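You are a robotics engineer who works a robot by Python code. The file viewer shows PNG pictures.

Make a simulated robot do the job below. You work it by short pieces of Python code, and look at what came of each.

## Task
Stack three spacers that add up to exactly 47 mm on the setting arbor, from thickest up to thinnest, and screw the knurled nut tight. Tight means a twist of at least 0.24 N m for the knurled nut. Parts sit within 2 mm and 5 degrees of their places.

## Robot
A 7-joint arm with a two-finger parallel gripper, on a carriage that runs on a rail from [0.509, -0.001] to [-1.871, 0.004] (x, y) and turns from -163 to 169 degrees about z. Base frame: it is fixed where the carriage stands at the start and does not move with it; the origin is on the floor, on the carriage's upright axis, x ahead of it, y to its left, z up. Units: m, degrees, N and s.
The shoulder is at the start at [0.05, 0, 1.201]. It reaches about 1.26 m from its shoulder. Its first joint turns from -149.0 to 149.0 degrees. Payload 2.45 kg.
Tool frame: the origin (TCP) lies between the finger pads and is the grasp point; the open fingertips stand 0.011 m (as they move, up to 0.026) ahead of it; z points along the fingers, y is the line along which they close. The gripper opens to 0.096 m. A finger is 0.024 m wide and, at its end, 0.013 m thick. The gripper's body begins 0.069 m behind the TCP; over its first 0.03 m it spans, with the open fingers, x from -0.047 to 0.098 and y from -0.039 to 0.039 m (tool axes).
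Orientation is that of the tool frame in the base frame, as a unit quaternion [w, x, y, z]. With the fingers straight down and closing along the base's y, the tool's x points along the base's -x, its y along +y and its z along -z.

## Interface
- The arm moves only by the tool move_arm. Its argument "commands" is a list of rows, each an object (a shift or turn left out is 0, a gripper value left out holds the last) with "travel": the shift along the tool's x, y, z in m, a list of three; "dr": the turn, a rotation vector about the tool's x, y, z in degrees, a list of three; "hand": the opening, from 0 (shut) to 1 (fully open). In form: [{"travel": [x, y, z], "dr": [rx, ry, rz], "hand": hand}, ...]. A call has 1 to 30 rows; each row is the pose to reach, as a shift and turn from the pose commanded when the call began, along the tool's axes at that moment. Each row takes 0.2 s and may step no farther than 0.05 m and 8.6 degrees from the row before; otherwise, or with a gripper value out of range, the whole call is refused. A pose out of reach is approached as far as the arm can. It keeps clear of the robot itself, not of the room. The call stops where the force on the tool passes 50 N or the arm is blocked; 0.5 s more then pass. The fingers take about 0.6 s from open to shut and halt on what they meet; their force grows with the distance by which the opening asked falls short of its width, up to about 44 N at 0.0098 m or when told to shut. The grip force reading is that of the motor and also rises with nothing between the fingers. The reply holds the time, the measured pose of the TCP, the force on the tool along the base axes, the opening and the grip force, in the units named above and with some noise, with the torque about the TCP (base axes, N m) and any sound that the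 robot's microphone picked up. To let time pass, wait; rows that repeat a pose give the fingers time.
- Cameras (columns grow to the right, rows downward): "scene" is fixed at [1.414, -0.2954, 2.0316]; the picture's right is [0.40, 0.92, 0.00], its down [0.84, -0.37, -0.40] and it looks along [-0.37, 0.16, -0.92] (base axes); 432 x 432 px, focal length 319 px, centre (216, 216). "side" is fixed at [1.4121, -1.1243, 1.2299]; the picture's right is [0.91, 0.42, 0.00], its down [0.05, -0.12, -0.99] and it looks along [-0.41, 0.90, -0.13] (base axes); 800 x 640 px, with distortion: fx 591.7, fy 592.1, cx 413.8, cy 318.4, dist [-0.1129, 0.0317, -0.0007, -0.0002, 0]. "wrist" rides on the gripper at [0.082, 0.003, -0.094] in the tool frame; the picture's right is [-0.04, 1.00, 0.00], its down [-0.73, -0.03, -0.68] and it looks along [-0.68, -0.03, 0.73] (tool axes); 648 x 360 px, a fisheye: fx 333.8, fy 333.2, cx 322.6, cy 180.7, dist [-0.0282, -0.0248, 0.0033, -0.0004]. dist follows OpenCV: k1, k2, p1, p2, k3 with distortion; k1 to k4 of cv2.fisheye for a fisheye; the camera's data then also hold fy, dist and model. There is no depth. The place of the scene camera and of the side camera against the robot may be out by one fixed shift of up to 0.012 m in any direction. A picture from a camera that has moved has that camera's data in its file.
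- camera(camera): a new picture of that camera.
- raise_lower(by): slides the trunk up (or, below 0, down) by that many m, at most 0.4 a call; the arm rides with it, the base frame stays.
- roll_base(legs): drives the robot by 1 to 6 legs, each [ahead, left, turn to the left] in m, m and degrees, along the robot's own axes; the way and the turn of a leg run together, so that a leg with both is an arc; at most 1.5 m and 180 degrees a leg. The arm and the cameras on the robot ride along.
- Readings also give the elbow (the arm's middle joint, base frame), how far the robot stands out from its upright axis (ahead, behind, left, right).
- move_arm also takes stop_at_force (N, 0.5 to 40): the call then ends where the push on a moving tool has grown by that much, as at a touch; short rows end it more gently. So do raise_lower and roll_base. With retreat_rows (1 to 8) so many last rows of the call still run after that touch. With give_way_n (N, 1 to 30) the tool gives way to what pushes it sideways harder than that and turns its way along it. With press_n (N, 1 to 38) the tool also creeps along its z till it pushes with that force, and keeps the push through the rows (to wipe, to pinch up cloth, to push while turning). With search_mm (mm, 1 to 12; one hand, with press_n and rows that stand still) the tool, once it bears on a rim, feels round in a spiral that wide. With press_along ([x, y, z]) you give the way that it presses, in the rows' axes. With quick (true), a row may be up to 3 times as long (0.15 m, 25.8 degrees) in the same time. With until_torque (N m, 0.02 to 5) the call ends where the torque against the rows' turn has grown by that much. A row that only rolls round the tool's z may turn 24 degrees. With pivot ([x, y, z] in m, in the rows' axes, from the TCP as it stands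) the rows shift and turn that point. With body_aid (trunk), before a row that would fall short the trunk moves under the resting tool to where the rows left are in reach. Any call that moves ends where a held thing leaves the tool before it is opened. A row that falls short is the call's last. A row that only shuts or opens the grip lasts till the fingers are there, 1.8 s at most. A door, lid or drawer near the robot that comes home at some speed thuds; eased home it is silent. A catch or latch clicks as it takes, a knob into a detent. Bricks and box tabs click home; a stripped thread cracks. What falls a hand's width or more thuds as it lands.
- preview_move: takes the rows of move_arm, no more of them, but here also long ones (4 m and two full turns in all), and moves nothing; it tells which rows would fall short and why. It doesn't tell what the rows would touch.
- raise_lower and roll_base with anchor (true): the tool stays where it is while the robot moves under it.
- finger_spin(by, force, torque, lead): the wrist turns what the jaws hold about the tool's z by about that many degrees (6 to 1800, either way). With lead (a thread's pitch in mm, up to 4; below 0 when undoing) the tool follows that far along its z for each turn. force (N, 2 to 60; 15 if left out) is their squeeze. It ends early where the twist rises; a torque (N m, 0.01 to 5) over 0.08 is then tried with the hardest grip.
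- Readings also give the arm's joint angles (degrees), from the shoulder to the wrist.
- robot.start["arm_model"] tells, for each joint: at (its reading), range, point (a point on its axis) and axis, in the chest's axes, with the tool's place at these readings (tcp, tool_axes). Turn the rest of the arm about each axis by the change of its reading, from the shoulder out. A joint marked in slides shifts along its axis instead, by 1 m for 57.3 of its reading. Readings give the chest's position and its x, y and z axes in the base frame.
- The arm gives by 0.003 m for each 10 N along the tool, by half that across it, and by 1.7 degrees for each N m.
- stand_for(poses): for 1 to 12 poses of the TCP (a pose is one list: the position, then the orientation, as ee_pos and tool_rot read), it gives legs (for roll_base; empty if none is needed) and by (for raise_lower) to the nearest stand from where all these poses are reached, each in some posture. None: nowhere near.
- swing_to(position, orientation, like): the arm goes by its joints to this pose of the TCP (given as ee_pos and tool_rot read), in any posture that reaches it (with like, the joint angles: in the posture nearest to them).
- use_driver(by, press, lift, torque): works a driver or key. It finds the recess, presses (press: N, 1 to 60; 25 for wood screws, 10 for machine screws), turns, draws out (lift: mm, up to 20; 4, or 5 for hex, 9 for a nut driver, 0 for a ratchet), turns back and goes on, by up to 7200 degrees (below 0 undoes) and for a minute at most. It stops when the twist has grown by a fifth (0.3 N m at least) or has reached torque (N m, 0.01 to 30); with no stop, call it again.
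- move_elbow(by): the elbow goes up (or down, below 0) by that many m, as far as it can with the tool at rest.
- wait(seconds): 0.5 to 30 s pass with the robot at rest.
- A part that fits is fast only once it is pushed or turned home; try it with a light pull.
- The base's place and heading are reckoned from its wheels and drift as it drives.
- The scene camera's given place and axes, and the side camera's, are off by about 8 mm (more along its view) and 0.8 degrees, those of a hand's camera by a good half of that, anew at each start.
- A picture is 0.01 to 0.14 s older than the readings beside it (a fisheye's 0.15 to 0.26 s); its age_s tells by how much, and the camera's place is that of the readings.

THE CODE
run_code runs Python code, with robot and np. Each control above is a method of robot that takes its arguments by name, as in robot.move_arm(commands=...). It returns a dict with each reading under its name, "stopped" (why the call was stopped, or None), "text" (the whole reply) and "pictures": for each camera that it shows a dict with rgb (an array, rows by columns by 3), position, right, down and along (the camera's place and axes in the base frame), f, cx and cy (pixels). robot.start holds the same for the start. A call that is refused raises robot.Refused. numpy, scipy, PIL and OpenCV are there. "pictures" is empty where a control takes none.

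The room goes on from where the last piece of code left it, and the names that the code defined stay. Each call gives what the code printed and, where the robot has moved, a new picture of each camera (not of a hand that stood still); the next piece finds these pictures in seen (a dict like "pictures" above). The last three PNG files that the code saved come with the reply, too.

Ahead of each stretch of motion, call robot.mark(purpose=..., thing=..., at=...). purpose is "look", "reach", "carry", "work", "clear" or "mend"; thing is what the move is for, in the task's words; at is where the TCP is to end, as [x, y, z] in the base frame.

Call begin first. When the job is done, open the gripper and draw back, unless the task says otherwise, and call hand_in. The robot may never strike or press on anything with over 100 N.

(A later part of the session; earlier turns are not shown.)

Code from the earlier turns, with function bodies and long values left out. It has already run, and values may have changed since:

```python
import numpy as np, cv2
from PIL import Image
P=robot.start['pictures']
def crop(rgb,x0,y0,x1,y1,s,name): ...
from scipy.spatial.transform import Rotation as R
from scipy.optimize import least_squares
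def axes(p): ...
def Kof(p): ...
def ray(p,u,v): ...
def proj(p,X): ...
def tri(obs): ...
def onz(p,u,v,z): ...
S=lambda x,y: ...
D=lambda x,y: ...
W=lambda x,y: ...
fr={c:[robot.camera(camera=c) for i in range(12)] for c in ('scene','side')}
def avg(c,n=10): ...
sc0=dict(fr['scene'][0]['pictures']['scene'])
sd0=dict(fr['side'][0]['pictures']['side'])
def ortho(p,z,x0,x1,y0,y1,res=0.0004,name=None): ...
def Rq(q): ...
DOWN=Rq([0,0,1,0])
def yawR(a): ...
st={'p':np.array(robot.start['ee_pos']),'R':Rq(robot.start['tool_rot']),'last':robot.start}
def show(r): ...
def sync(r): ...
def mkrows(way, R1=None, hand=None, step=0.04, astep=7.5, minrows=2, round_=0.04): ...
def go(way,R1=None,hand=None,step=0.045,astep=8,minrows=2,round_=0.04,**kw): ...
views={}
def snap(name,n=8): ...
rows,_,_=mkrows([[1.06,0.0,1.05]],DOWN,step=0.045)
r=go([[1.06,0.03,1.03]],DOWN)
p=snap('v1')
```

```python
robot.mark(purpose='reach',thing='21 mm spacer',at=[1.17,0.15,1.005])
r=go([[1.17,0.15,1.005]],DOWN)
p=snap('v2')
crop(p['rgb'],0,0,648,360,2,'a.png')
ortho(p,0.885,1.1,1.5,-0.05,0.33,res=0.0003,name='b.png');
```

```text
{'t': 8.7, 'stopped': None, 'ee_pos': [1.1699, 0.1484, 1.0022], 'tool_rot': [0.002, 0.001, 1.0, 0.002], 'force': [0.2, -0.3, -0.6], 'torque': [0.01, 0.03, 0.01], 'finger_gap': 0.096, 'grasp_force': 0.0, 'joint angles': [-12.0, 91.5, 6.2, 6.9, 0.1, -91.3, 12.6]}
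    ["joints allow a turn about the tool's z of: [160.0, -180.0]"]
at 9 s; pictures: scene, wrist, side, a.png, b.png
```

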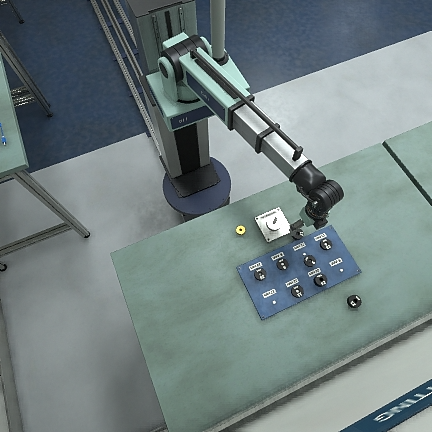

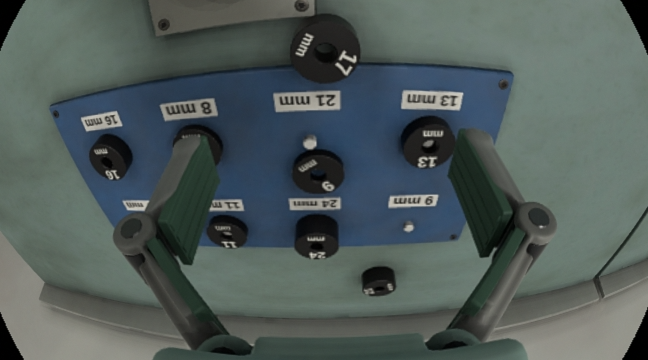

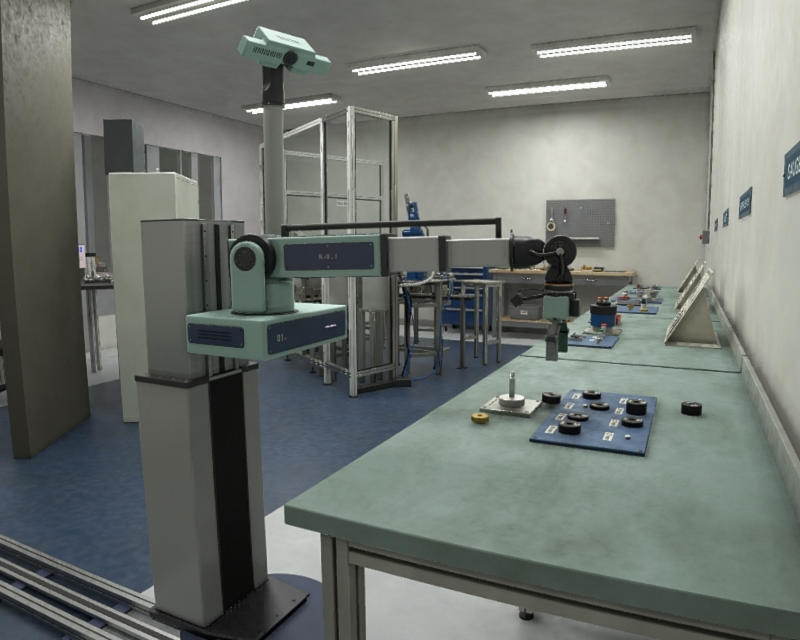

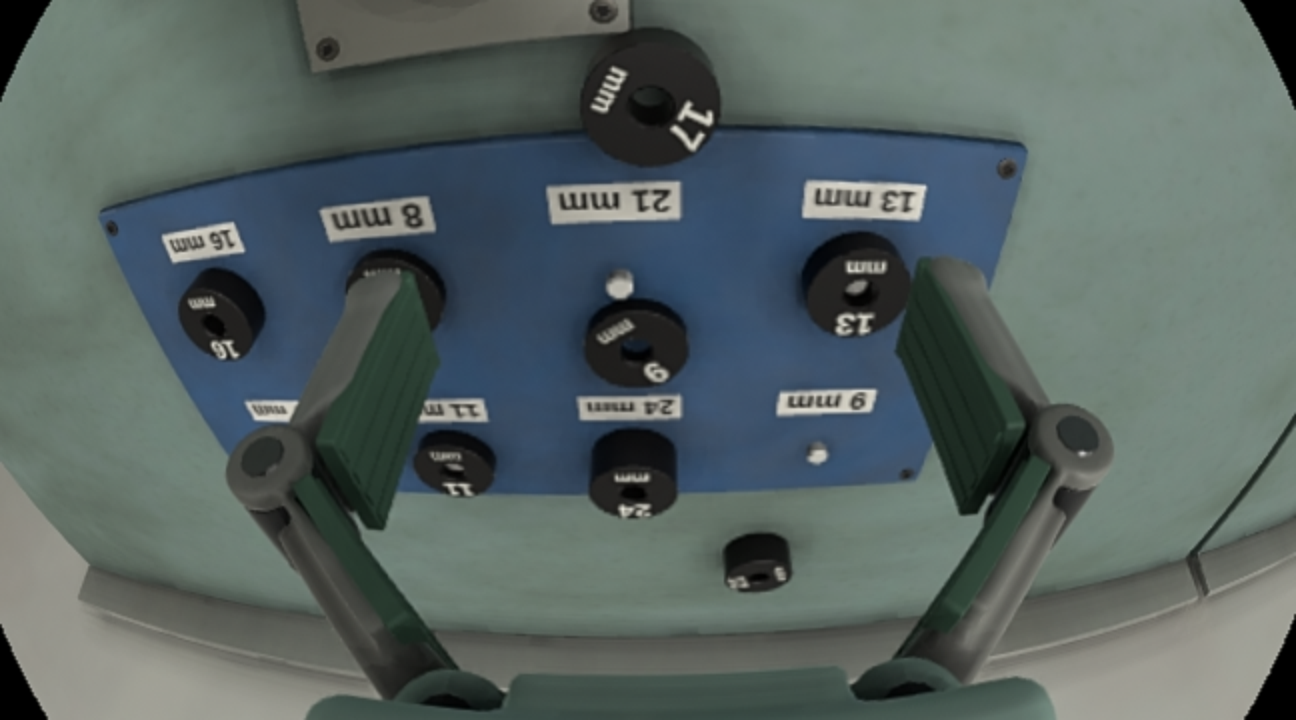

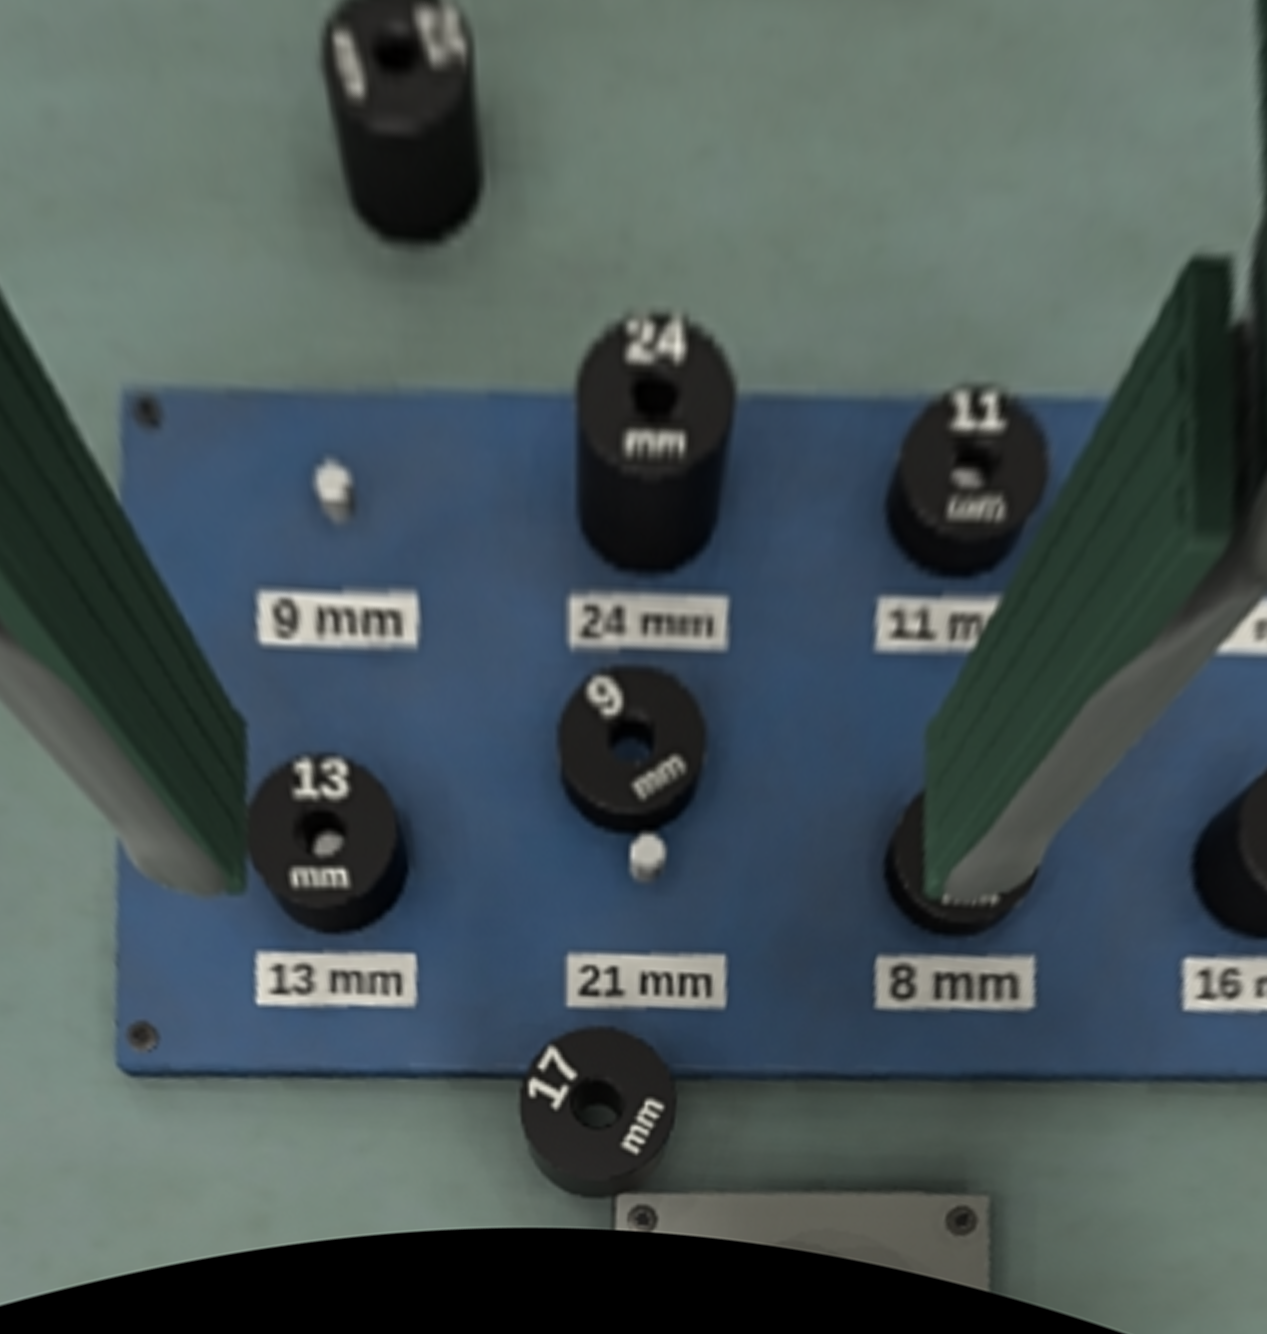

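```python
for i in range(6):
    c=robot.camera(camera='wrist'); q_=c['pictures']['wrist']; print(q_['position'],q_['right'],q_['along'])
print(c['text'], c['taken'])
for n in views:
    v=views[n]; Rt=Rq(v['q']); print(n,Rt.inv().apply(v['position']-v['tcp']).round(4),Rt.inv().apply(axes(v)).round(4).tolist())
v=views['v0']
def gam(a,g=0.6): return 255*(np.clip(a,0,255)/255)**g
crop(gam(v['rgb']),105,120,235,280,7,'a.png')
crop(gam(v['rgb']),435,115,565,275,7,'b.png')
```

```text
[1.0885 0.1525 1.0961] [4.170e-02 9.992e-01 8.000e-04] [ 0.6811 -0.0277 -0.7317]
[1.0885 0.1525 1.0961] [4.170e-02 9.992e-01 8.000e-04] [ 0.6811 -0.0277 -0.7317]
[1.0885 0.1525 1.0961] [4.170e-02 9.992e-01 8.000e-04] [ 0.6811 -0.0277 -0.7317]
[1.0885 0.1525 1.0961] [4.170e-02 9.992e-01 8.000e-04] [ 0.6811 -0.0277 -0.7317]
[1.0885 0.1525 1.0961] [4.170e-02 9.992e-01 8.000e-04] [ 0.6811 -0.0277 -0.7317]
[1.0885 0.1525 1.0961] [4.170e-02 9.992e-01 8.000e-04] [ 0.6811 -0.0277 -0.7317]
taken 
v0 [ 0.084   0.0031 -0.0932] [[-0.0386, 0.9992, 0.0004], [-0.7321, -0.028, -0.6807], [-0.6801, -0.0265, 0.7326]]
v1 [ 0.0834  0.0045 -0.094 ] [[-0.0395, 0.9992, 0.0029], [-0.7347, -0.0272, -0.6778], [-0.6772, -0.0289, 0.7352]]
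v2 [ 0.081   0.0043 -0.0942] [[-0.0397, 0.9993, 0.0034], [-0.7338, -0.0269, -0.6788], [-0.6782, -0.0293, 0.7343]]
at 9 s; pictures: a.png, b.png
```

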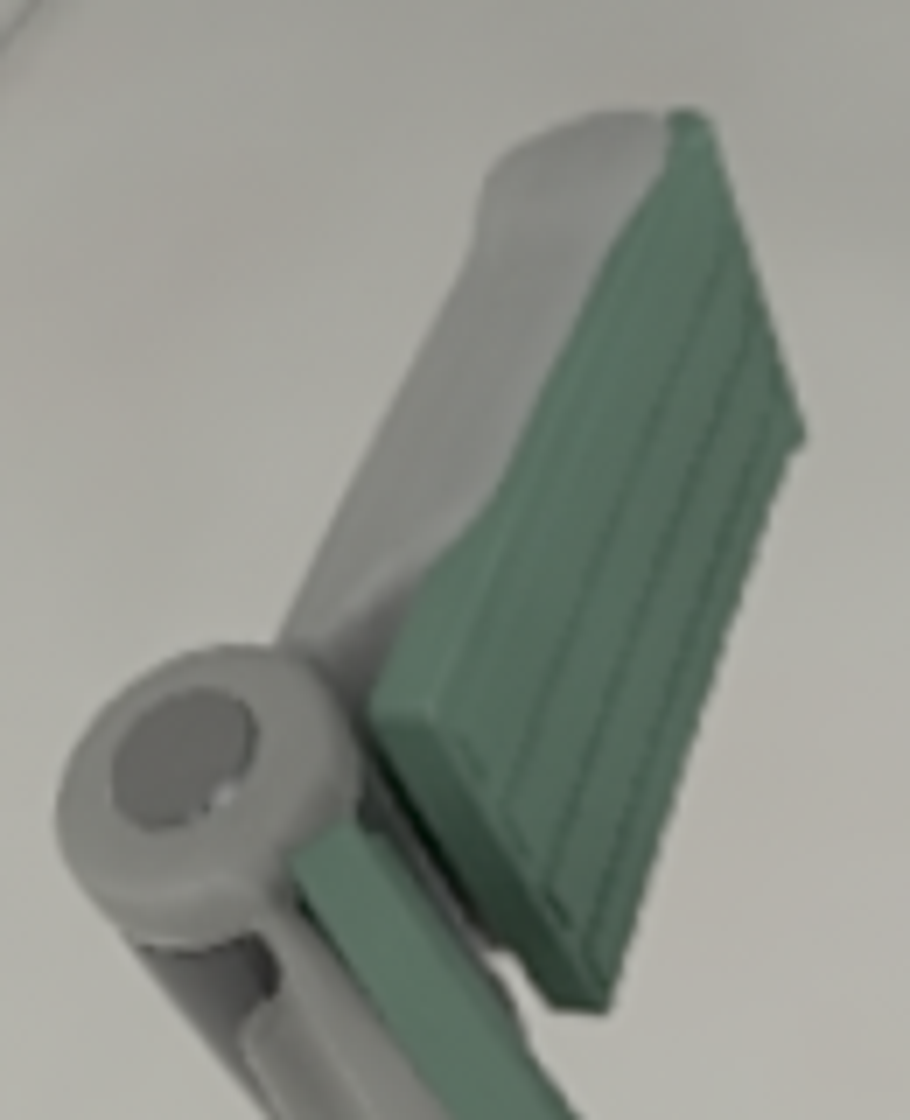

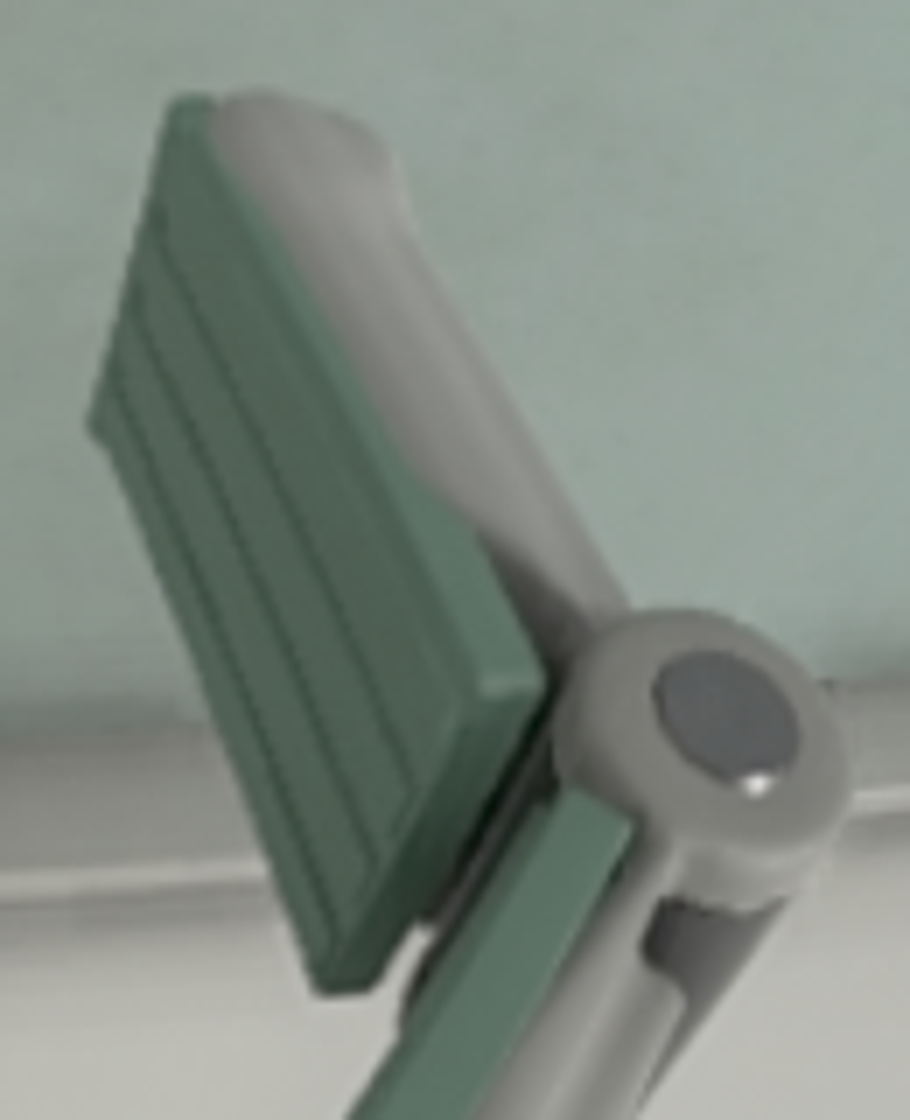

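```python
# nominal mount
M0=np.mean([Rq(v['q']).inv().apply(axes(v)) for v in views.values()]+[Rq(robot.start['tool_rot']).inv().apply(axes(P['wrist']))],0)
U,_,Vt=np.linalg.svd(M0); M0=U@Vt; t0=np.array([0.082,0.003,-0.094]); print(M0.round(4))
def toolpose(v):
    U,_,Vt=np.linalg.svd(axes(v)); Rt=(U@Vt).T@M0
    return v['position']-Rt@t0,Rt
for n,v in views.items(): 
    p_,Rt=toolpose(v); print(n,p_.round(4),v['tcp'],(R.from_matrix(Rt)*DOWN.inv()).as_rotvec(degrees=True).round(2))
cal=np.zeros(6)
def mount(c): return t0+c[3:6], M0@R.from_rotvec(c[:3]).as_matrix().T
def fix(v,c=None):
    c=cal if c is None else c
    p_,Rt=toolpose(v); t,M=mount(c); A=M@Rt.T
    w=dict(v); w['position']=p_+Rt@t; w['right'],w['down'],w['along']=A; return w
def toolcam(c=None):
    c=cal if c is None else c
    t,M=mount(c); w=dict(views['v0']); w['position']=t; w['right'],w['down'],w['along']=M; return w
A_=lambda x,y:(105+(x+.5)/7-.5,120+(y+.5)/7-.5)
B_=lambda x,y:(435+(x+.5)/7-.5,115+(y+.5)/7-.5)
pad_uv=np.array([A_(710,114),A_(807,436),A_(432,715),A_(608,1014),B_(170,96),B_(86,422),B_(482,688),B_(317,995)])
def padpts(zr,w=0.012,zt=0.011,g=0.048): return np.array([[sx*w,sy*g,z] for sy in(-1,1) for z in(zt,zr) for sx in (1,-1)])
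for free in (False,True):
    def f(x):
        pp=padpts(x[6],*( (x[7],) if free else ()))
        return np.r_[(proj(toolcam(x[:6]),pp)-pad_uv).ravel()/0.5,x[:3]/0.008,x[3:6]/0.004]
    s=least_squares(f,np.r_[np.zeros(6),-0.03,0.012]); print(np.degrees(s.x[:3]).round(2),(s.x[3:]*1000).round(1),(s.fun[:16]*.5).round(1))
ims=[ortho(fix(views[n]),0.878,1.0,1.4,-0.13,0.33,res=0.0005) for n in('v1','v2')]
Image.fromarray(((ims[0].astype(float)+ims[1])/2).astype(np.uint8)).save('a.png')
```

```text
[[-0.0393  0.9992  0.0017]
 [-0.7338 -0.0277 -0.6788]
 [-0.6782 -0.0279  0.7343]]
v0 [ 1.1742 -0.574   1.1973] [ 1.1759 -0.5742  1.1979] [ 0.07 -0.03  0.5 ]
v1 [1.0602 0.0306 1.0302] [1.0618 0.0292 1.0303] [ 0.17 -0.15 -0.02]
v2 [1.1709 0.1495 1.0024] [1.1699 0.1484 1.0022] [ 0.14 -0.23 -0.14]
[0.08 0.48 0.1 ] [ -4.7  -3.5   5.4 -31.8  12. ] [-1.4 -1.2 -0.8 -0.3  0.8 -1.3  2.   2.5  0.9 -1.   1.2  0.3 -1.1 -1.7
 -1.6  2.6]
[0.08 1.28 0.1 ] [ -6.   -3.5   4.2 -32.1  11.3] [-0.7  0.2 -1.2 -1.4  1.  -0.5  0.5  1.4  0.3  0.5  1.5 -0.8 -1.2 -0.9
 -0.2  1.4]
at 9 s; pictures: a.png
```

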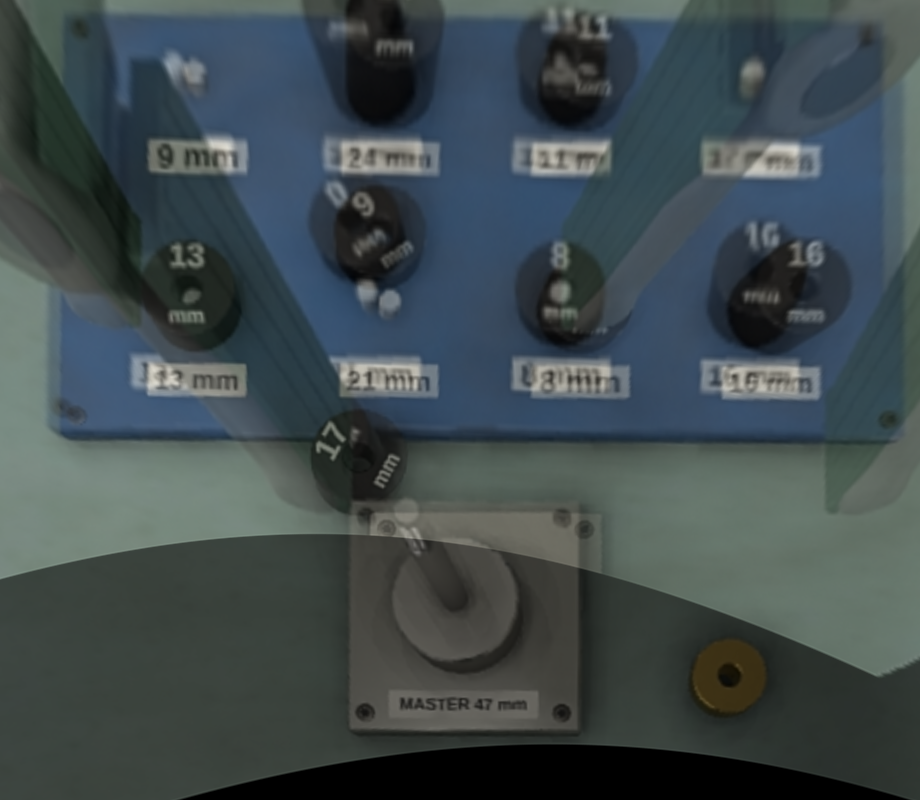

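```python
H=lambda x,y:((x+.5)/2-.5,(y+.5)/2-.5)
init={'v1':{'ps1':H(695,38),'ps2':H(940,52),'ps3':H(696,252),'ps4':H(905,252),'bs2':H(1107,336),'bs3':H(480,546),'L16':H(513,373),'L8':H(696,370),'L17':H(545,496),'L11':H(692,494),'L24':H(837,489)},
'v2':{'ps3':H(328,49),'ps4':H(603,11),'bs1':H(111,228),'bs2':H(1007,168),'bs4':H(907,474),'L16':H(203,242),'L8':H(377,219),'L21':H(614,202),'L13':H(864,200),'L24':H(629,407),'L9':H(826,402)}}
from scipy import ndimage as ndi
def patch(v,X,hx,hy,res=0.0002):
    xs=np.arange(-hx,hx+1e-9,res); ys=np.arange(-hy,hy+1e-9,res); Y,Xx=np.meshgrid(ys,xs)
    uv=proj(v,np.c_[X[0]+Xx.ravel(),X[1]+Y.ravel(),np.full(Y.size,X[2])]).reshape(Y.shape+(2,)).astype(np.float32)
    return cv2.remap(np.asarray(v['rgb'],np.float32),uv[...,0],uv[...,1],cv2.INTER_CUBIC),Xx,Y
def refine(v,name,uv,z=0.89):
    X=onz(v,*uv,z)
    for it in range(3):
        if name[0]=='L':
            im,Xx,Y=patch(v,X,0.014,0.03); g=im[...,0]
            bg=np.median(np.r_[g[0],g[-1]]); fg=np.percentile(g,85)
            m=ndi.binary_fill_holes(g>(bg+fg)/2); l,n=ndi.label(m); m=l==np.argmax(np.bincount(l.ravel())[1:])+1
            hull=cv2.convexHull(np.argwhere(m)[:,::-1].astype(np.int32)); mm=np.zeros(m.shape,np.uint8); cv2.fillConvexPoly(mm,hull,1); w=mm.astype(float)
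        else:
            im,Xx,Y=patch(v,X,0.007,0.007); g=im[...,2]; rr=np.hypot(Xx,Y)
            bg=np.median(g[(rr>0.0056)&(rr<0.0066)]); fg=np.median(g[rr<0.003])
            w=np.clip((bg-g)/(bg-fg),0.25,0.75)-.25; w=w*(rr<0.0062)
        X=X+np.array([(w*Xx).sum()/w.sum(),(w*Y).sum()/w.sum(),0])
    return proj(v,X)[0]
obs={n:{k:refine(views[n],k,uv) for k,uv in d.items()} for n,d in init.items()}
def BA(verbose=True,pad_s=1.0):
    names=sorted({k for d in obs.values() for k in d}); vn=list(obs)
    X0=[]
    for k in names:
        n=[n for n in obs if k in obs[n]][0]; X0.append(onz(fix(views[n]),*obs[n][k],0.89)[:2])
    def unpack(x):
        c=x[:6]; zb,zp,zr,w=x[6:10]; XY=x[10:10+2*len(names)].reshape(-1,2); dv=x[10+2*len(names):].reshape(-1,6)
        return c,zb,zp,zr,w,{k:np.r_[XY[i],zp if k[0]=='p' else zb] for i,k in enumerate(names)},dv
    def f(x):
        c,zb,zp,zr,w,Xs,dv=unpack(x); res=[]
        for i,n in enumerate(vn):
            v=fix(views[n],c); v['position']=v['position']+dv[i,:3]; A=R.from_rotvec(dv[i,3:]).apply(axes(v)); v['right'],v['down'],v['along']=A
            res.append((proj(v,[Xs[k] for k in obs[n]])-np.array(list(obs[n].values()))).ravel()/0.25)
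        res.append((proj(toolcam(c),padpts(zr,w))-pad_uv).ravel()/pad_s)
        res+= [c[:3]/0.008,c[3:]/0.004,dv[:,:3].ravel()/0.0003,dv[:,3:].ravel()/0.001,[(w-0.0115)/0.0005]]
        return np.concatenate(res)
    s=least_squares(f,np.r_[cal,0.89,0.892,-0.032,0.0115,np.ravel(X0),np.zeros(6*len(vn))],x_scale=0.001)
    c,zb,zp,zr,w,Xs,dv=unpack(s.x); sd=np.sqrt(np.diag(np.linalg.inv(s.jac.T@s.jac)))
    print('rot',np.degrees(c[:3]).round(2),np.degrees(sd[:3]).round(2),'t',(c[3:]*1e3).round(1),(sd[3:6]*1e3).round(1),'zb,zp',round(zb,4),round(zp,4),(sd[6:8]*1e3).round(1),'zr,w',round(zr,4),round(w,4),'cost',round(s.cost,1))
    if verbose:
        i=0
        for n in vn:
            m=2*len(obs[n]); print(n,dict(zip(obs[n],(s.fun[i:i+m]*.25).round(2).reshape(-1,2).tolist()))); i+=m
        print('pad',(s.fun[i:i+16]*pad_s).round(1)); print('dv',(dv[:,:3]*1e3).round(2),np.degrees(dv[:,3:]).round(2))
        for k in Xs: print(k,Xs[k].round(4))
    return c,zb,zp,Xs
BA(False,pad_s=100);
cal,zb,zp,Xs=BA()
```

```text
rot [ 0.27 -0.38  0.27] [0.18 0.29 0.2 ] t [ 0.  -0.2  0. ] [3.9 3.9 4. ] zb,zp 0.8936 0.8964 [4.2 4.1] zr,w -0.036 0.0115 cost 21.6
rot [0.16 0.02 0.27] [0.12 0.23 0.14] t [-4.3 -3.1  6.4] [0.4 0.4 0.5] zb,zp 0.886 0.8894 [1.  0.9] zr,w -0.0314 0.0115 cost 36.7
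v1 {'ps1': [-0.0, 0.0], 'ps2': [-0.0, 0.0], 'ps3': [0.29, 0.36], 'ps4': [0.17, -1.0], 'bs2': [-0.25, 0.42], 'bs3': [0.0, -0.0], 'L16': [-0.05, 0.22], 'L8': [-0.24, 0.12], 'L17': [0.0, -0.0], 'L11': [-0.0, -0.0], 'L24': [-0.08, 0.19]}
v2 {'ps3': [-0.31, -0.2], 'ps4': [-0.06, 0.65], 'bs1': [0.0, 0.0], 'bs2': [0.17, -0.27], 'bs4': [-0.0, -0.0], 'L16': [0.04, -0.17], 'L8': [0.2, -0.14], 'L21': [-0.0, 0.0], 'L13': [-0.0, 0.0], 'L24': [0.06, -0.14], 'L9': [-0.0, 0.0]}
pad [-1.6 -0.  -1.4 -1.4  1.2  0.1  1.5  1.3  1.2 -0.2  1.9 -1.2 -1.6 -0.5
 -1.1  1.2]
dv [[ 0.1  -0.03  0.25]
 [-0.1   0.03 -0.25]] [[-0.02 -0.08 -0.03]
 [ 0.03  0.06  0.02]]
L11 [1.3077 0.0428 0.886 ]
L13 [1.2062 0.2226 0.886 ]
L16 [ 1.2037 -0.0455  0.886 ]
L17 [ 1.3069 -0.0462  0.886 ]
L21 [1.2056 0.1331 0.886 ]
L24 [1.309  0.1321 0.886 ]
L8 [1.2046 0.0436 0.886 ]
L9 [1.31   0.2214 0.886 ]
bs1 [ 1.1866 -0.1008  0.886 ]
bs2 [1.1901 0.2784 0.886 ]
bs3 [ 1.3651 -0.1019  0.886 ]
bs4 [1.3697 0.2759 0.886 ]
ps1 [1.0441 0.0439 0.8894]
ps2 [1.0448 0.1354 0.8894]
ps3 [1.1348 0.0435 0.8894]
ps4 [1.1346 0.1342 0.8894]
at 9 s; pictures: none, as the robot has not moved
```

```python
def circ(c,r,n=(0,0,1),N=180):
    n=np.array(n,float);n/=np.linalg.norm(n); a=np.cross([0,1,0],n);a/=np.linalg.norm(a); b=np.cross(n,a)
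    t=np.linspace(0,2*np.pi,N,endpoint=False); return np.array(c)+r*(np.outer(np.cos(t),a)+np.outer(np.sin(t),b))
def overlay(v,curves,name,box=None,s=8,g=0.6,pts=None,m=12):
    uvs=[proj(v,c) for c in curves]
    Hh,Ww=v['rgb'].shape[:2]
    if box is None:
        a=np.vstack(uvs); box=(max(0,int(a[:,0].min())-m),max(0,int(a[:,1].min())-m),min(Ww,int(a[:,0].max())+m),min(Hh,int(a[:,1].max())+m))
    x0,y0,x1,y1=box
    if s is None: s=max(1,int(900/max(x1-x0,y1-y0)))
    im=cv2.resize(gam(np.asarray(v['rgb'],np.float32)[y0:y1,x0:x1],g),None,fx=s,fy=s,interpolation=cv2.INTER_CUBIC); im=np.clip(im,0,255).astype(np.uint8).copy()
    cols=[(255,0,0),(0,255,0),(255,255,0),(0,255,255),(255,0,255)]
    for i,uv in enumerate(uvs):
        for q_ in uv[::max(1,len(uv)//60)]:
            cv2.circle(im,(int(round((q_[0]-x0+.5)*s-.5)),int(round((q_[1]-y0+.5)*s-.5))),1,cols[i%5],-1)
    if pts is not None:
        for q_ in pts: cv2.circle(im,(int(round((q_[0]-x0+.5)*s-.5)),int(round((q_[1]-y0+.5)*s-.5))),1,(255,255,255),-1)
    if name: Image.fromarray(im).save(name)
    return im,box
def montage(ims,name):
    h=max(i.shape[0] for i in ims); Image.fromarray(np.hstack([np.pad(i,((0,h-i.shape[0]),(0,4),(0,0))) for i in ims])).save(name)
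def hullpts(v,curves,N=90):
    uv=proj(v,np.vstack(curves)).astype(np.float32); h=cv2.convexHull(uv)[:,0].astype(float); h=np.vstack([h,h[:1]])
    L=np.r_[0,np.cumsum(np.linalg.norm(np.diff(h,axis=0),axis=1))]; s=np.linspace(0,L[-1],N,endpoint=False)
    p=np.c_[np.interp(s,L,h[:,0]),np.interp(s,L,h[:,1])]; t=np.roll(p,-1,0)-np.roll(p,1,0); n=np.c_[t[:,1],-t[:,0]]; n/=np.linalg.norm(n,axis=1)[:,None]
    n*=np.sign(((p-p.mean(0))*n).sum(1))[:,None]; return p,n
def edges(g,p,n,rng=3,sign=1,thr=4):
    d=np.arange(-rng-1,rng+1.01,0.1); out=[];nn=[]
    for a,b in zip(p,n):
        q_=a+d[:,None]*b
        if q_[:,0].min()<0 or q_[:,1].min()<0 or q_[:,0].max()>g.shape[1]-1 or q_[:,1].max()>g.shape[0]-1: continue
        pr=ndi.map_coordinates(g,[q_[:,1],q_[:,0]],order=3,prefilter=True) if False else cv2.remap(g,q_[None,:,0].astype(np.float32),q_[None,:,1].astype(np.float32),cv2.INTER_CUBIC)[0]
        gr=ndi.gaussian_filter1d(pr,5,order=1,mode='nearest')*10; gr=np.abs(gr) if sign==0 else gr*sign
        i=np.argmax(gr[10:-10])+10
        if gr[i]>thr and 10<i<len(d)-11: out.append(q_[i]); nn.append(b)
    return np.array(out).reshape(-1,2),np.array(nn).reshape(-1,2)
def sdist(v,curves,e,n):
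    uv=proj(v,np.vstack(curves)); return (e*n).sum(1)-(n@uv.T).max(1)
def fitshape(items,x0,prior=None,rngs=(4,2.5,1.5),verbose=True):
    # items: (view, fn(x)->curves, gray image, sign, thr, keep(e,n) or None)
    x=np.array(x0,float)
    for rng in rngs:
        E=[]
        for v,fn,g,sign,thr,keep in items:
            p,n=hullpts(v,fn(x)); e,n=edges(g,p,n,rng,sign,thr)
            if keep is not None and len(e): k=keep(e,n); e,n=e[k],n[k]
            E.append((e,n))
        def f(x):
            r=[sdist(it[0],it[1](x),*en)/0.3 for it,en in zip(items,E)]
            if prior: r.append(np.array(prior(x)))
            return np.concatenate(r)
        s=least_squares(f,x,loss='soft_l1',x_scale=0.001); x=s.x
    if verbose: print(x.round(4),'n',[len(e[0]) for e in E],'med res px',round(np.median(np.abs(s.fun))*.3,2))
    return x,E
def gray(v,ch=None): 
    a=np.asarray(v['rgb'],np.float32); return np.ascontiguousarray(a.max(2) if ch is None else a[...,ch])
def cyl(x,y,z,r,h,tx=0,ty=0):
    n=np.array([tx,ty,1.]);n/=np.linalg.norm(n); c=np.array([x,y,z]); return [circ(c,r,n),circ(c+n*h,r,n)]
v1,v2=fix(views['v1']),fix(views['v2'])
ims=[]
for nm,h,uv,z in (('9',0.009,H(636,349),zb),('13',0.013,H(856,288),zb),('24',0.024,H(633,490),zb),('21',0.021,H(758,575),zb-0.006)):
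    X=onz(v2,*uv,z+h); fn=lambda x:cyl(x[0],x[1],z,x[2],x[3])
    print(nm,end=' '); x,E=fitshape([(v2,fn,gray(v2),1,4,None)],[X[0],X[1],0.021,h])
    ims.append(overlay(v2,fn(x),None,s=6,pts=E[0][0])[0])
montage(ims,'a.png')
crop(gam(v2['rgb'],0.5),275,0,375,100,9,'b.png')
crop(gam(v1['rgb'],1),365,35,465,145,9,'c.png')
```

```text
9 [1.2688 0.137  0.0205 0.0083] n [89] med res px 0.19
13 [1.2335 0.2183 0.0196 0.0214] n [64] med res px 0.32
24 [1.3371 0.132  0.0198 0.028 ] n [70] med res px 0.16
21 [1.449  0.2    0.0204 0.0195] n [89] med res px 0.11
at 9 s; pictures: a.png, b.png, c.png
```

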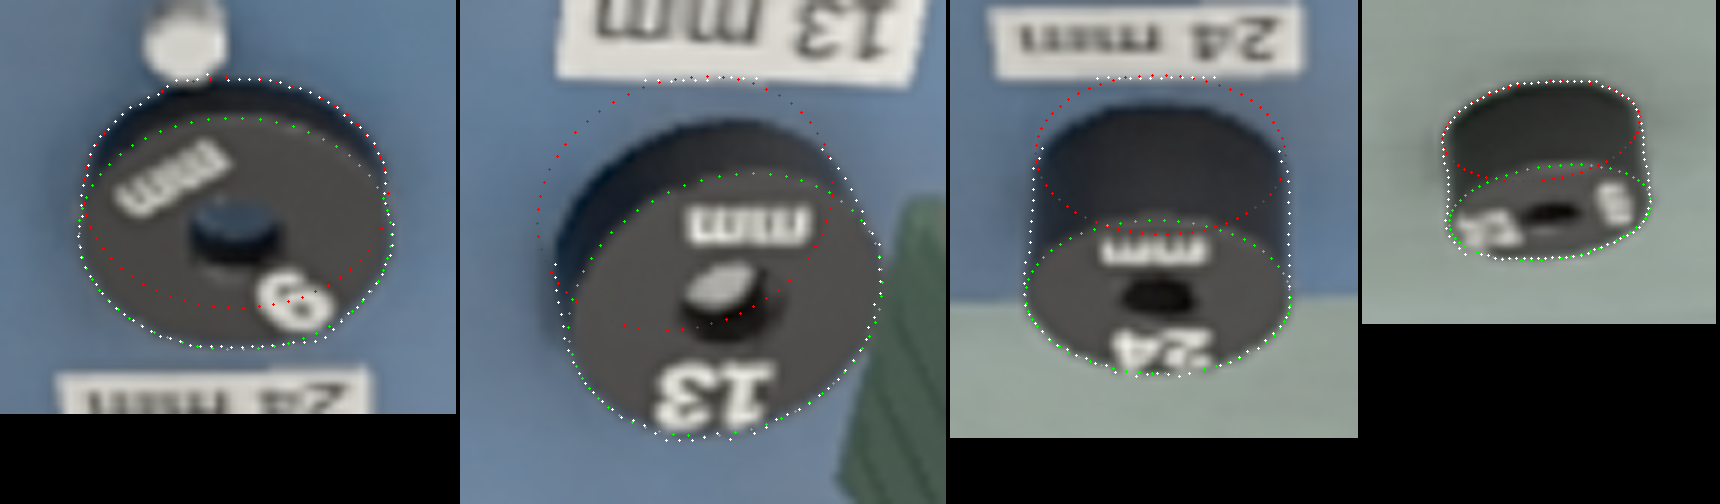

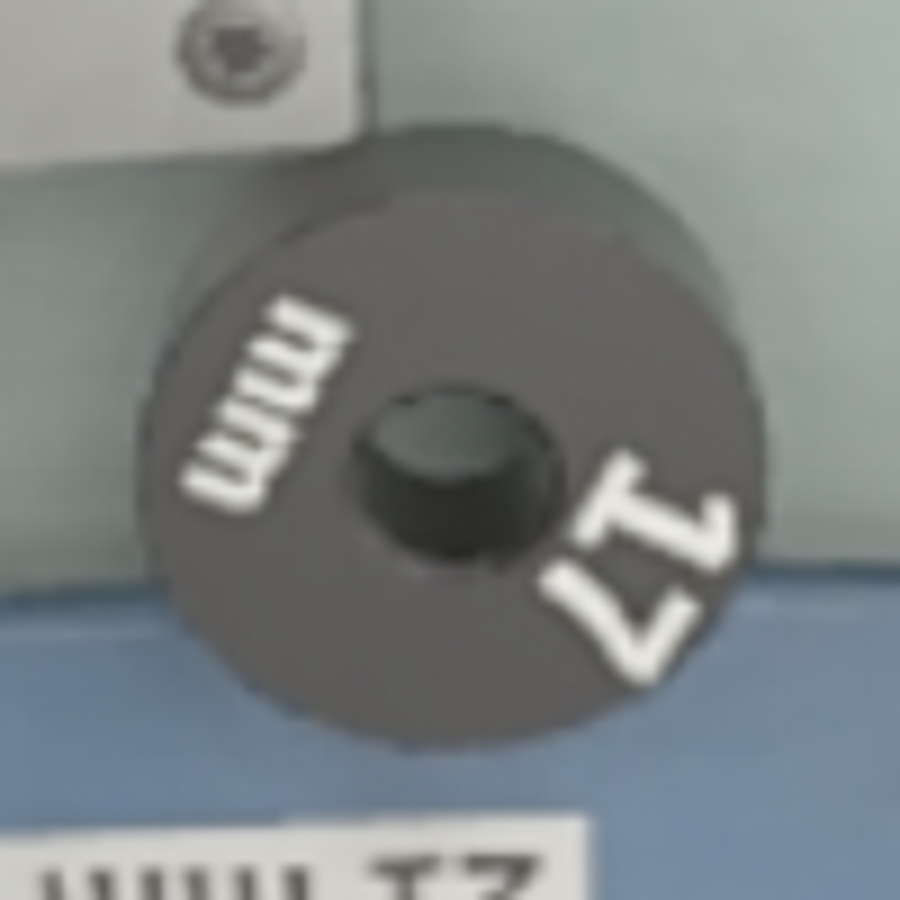

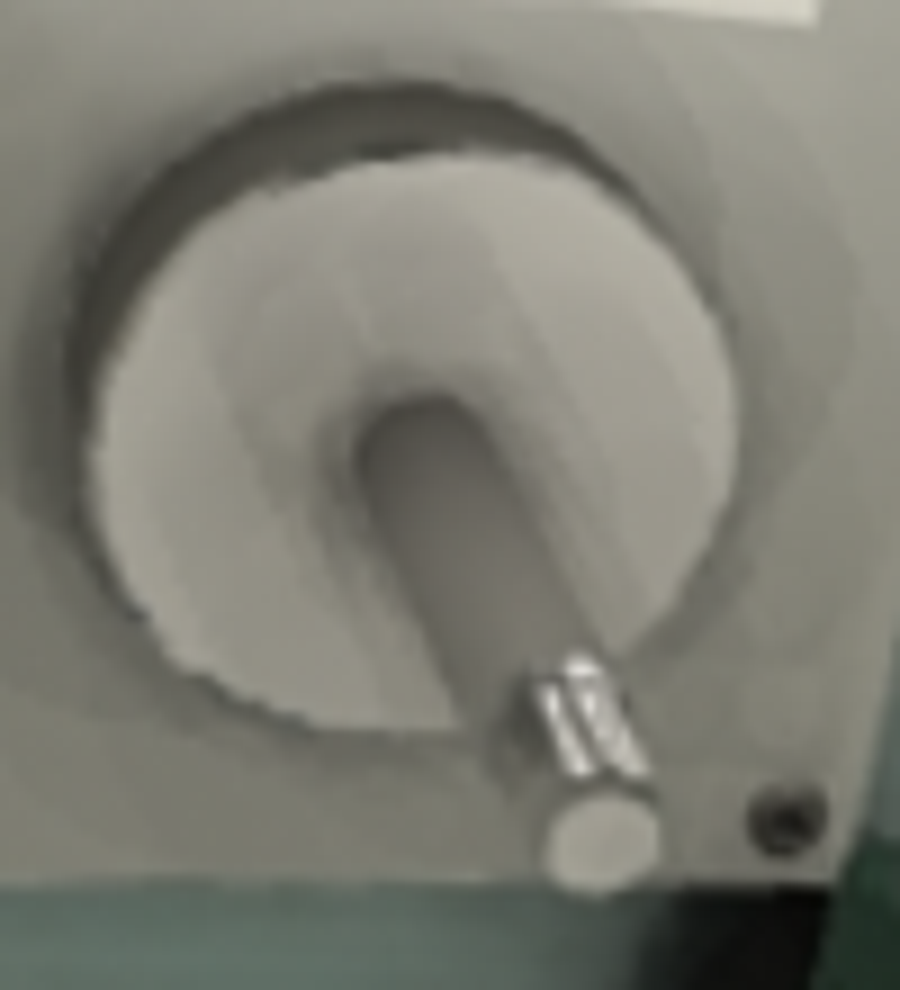

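```python
robot.mark(purpose='reach',thing='21 mm spacer',at=[1.449,0.200,0.908])
r=go([[1.42,0.195,0.985],[1.447,0.200,0.95]],DOWN,hand=0.68)
p=snap('v3'); v3=fix(p); print(toolpose(p)[0])
crop(p['rgb'],0,0,648,360,2,'a.png')
X=np.array([1.449,0.2]); z=zb-0.006
fn=lambda x:cyl(x[0],x[1],x[3],x[2],0.021)
x,E=fitshape([(v3,fn,gray(v3),1,4,None),(v2,fn,gray(v2),1,4,None)],[X[0],X[1],0.0203,z],rngs=(8,4,2))
overlay(v3,fn(x),'b.png',s=None,pts=E[0][0]);
```

```text
{'t': 11.1, 'stopped': None, 'ee_pos': [1.446, 0.2002, 0.9485], 'tool_rot': [-0.001, 0.0, 1.0, 0.001], 'force': [0.2, 0.3, 0.1], 'torque': [0.01, 0.02, -0.05], 'finger_gap': 0.0653, 'grasp_force': 0.0, 'joint angles': [-11.5, 87.9, 14.3, 14.9, 0.1, -87.9, 12.0]}
    ["joints allow a turn about the tool's z of: [160.0, -180.0]"]
[1.44556519 0.20185708 0.9503618 ]
[1.4571 0.2029 0.0213 0.8743] n [90, 89] med res px 0.36
at 11 s; pictures: scene, wrist, side, a.png, b.png
```

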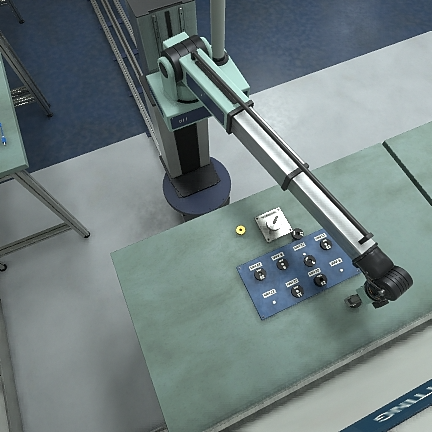

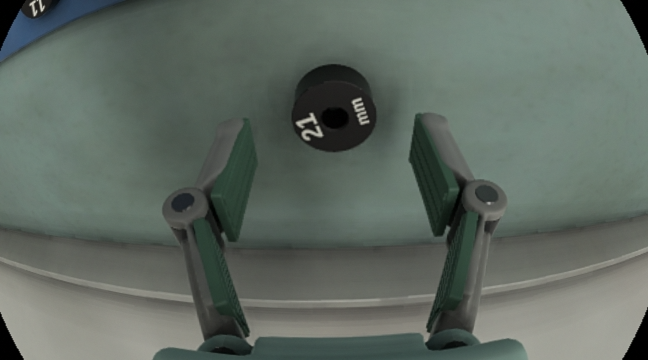

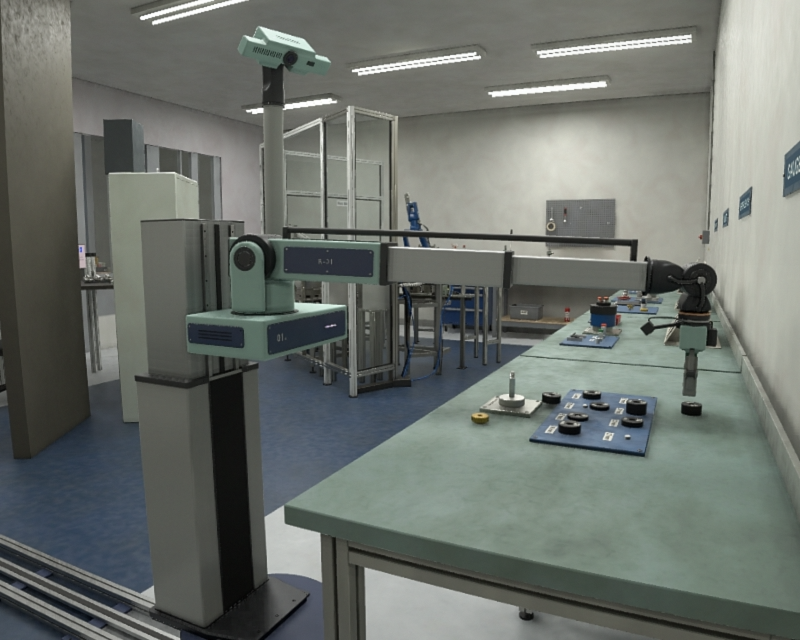

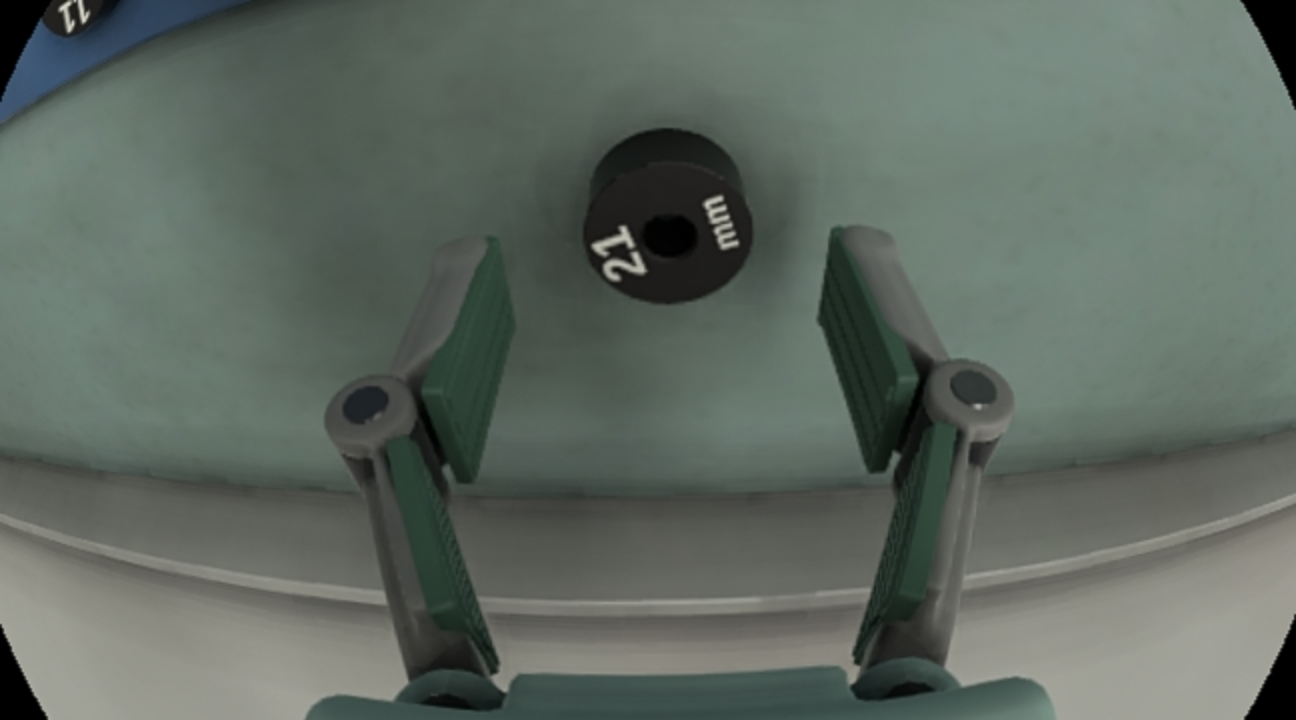

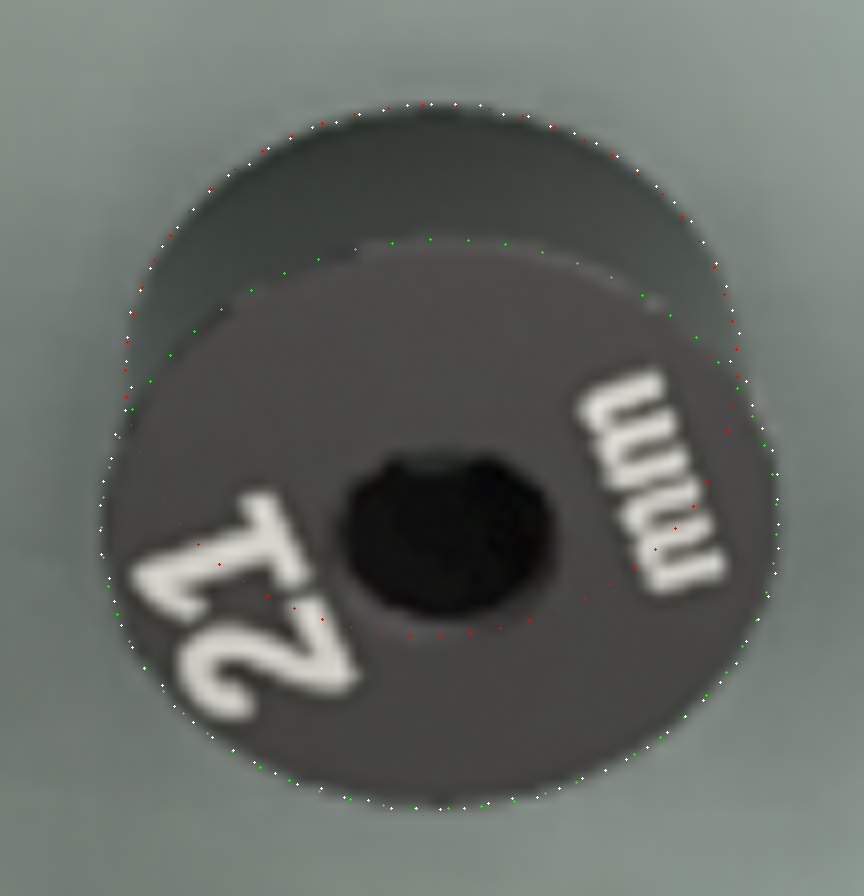

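```python
p2=avg('wrist'); print(p2['position'],p['position'],p2['age_s'],p['age_s'],np.abs(p2['rgb']-p['rgb']).mean())
sh=cv2.phaseCorrelate(gray(p)[40:170,270:400].astype(np.float64),gray(p2)[40:170,270:400].astype(np.float64)); print(sh)
for Rr in (0.020,0.0205,0.021):
    fn=lambda x:cyl(x[0],x[1],x[2],Rr+0.0001,0.021)
    fitshape([(v3,fn,gray(v3),1,4,None)],[1.454,0.203,0.88],rngs=(4,2))
sd3=avg('side',10)
crop(gam(sd3['rgb'],0.7),660,360,725,430,13,'a.png')
crop(gam(p2['rgb']),195,105,275,255,7,'b.png')
crop(gam(p2['rgb']),395,100,475,250,7,'c.png')
```

```text
[1.3636 0.2046 1.0444] [1.3636 0.2046 1.0444] 0.235 0.235 0.7419383716278006
((0.5181475299762042, 0.49961391547392964), 1.0006189842075208)
[1.4528 0.203  0.8815] n [90] med res px 0.28
[1.4546 0.203  0.8784] n [90] med res px 0.2
[1.4564 0.203  0.8754] n [90] med res px 0.19
at 11 s; pictures: a.png, b.png, c.png
```

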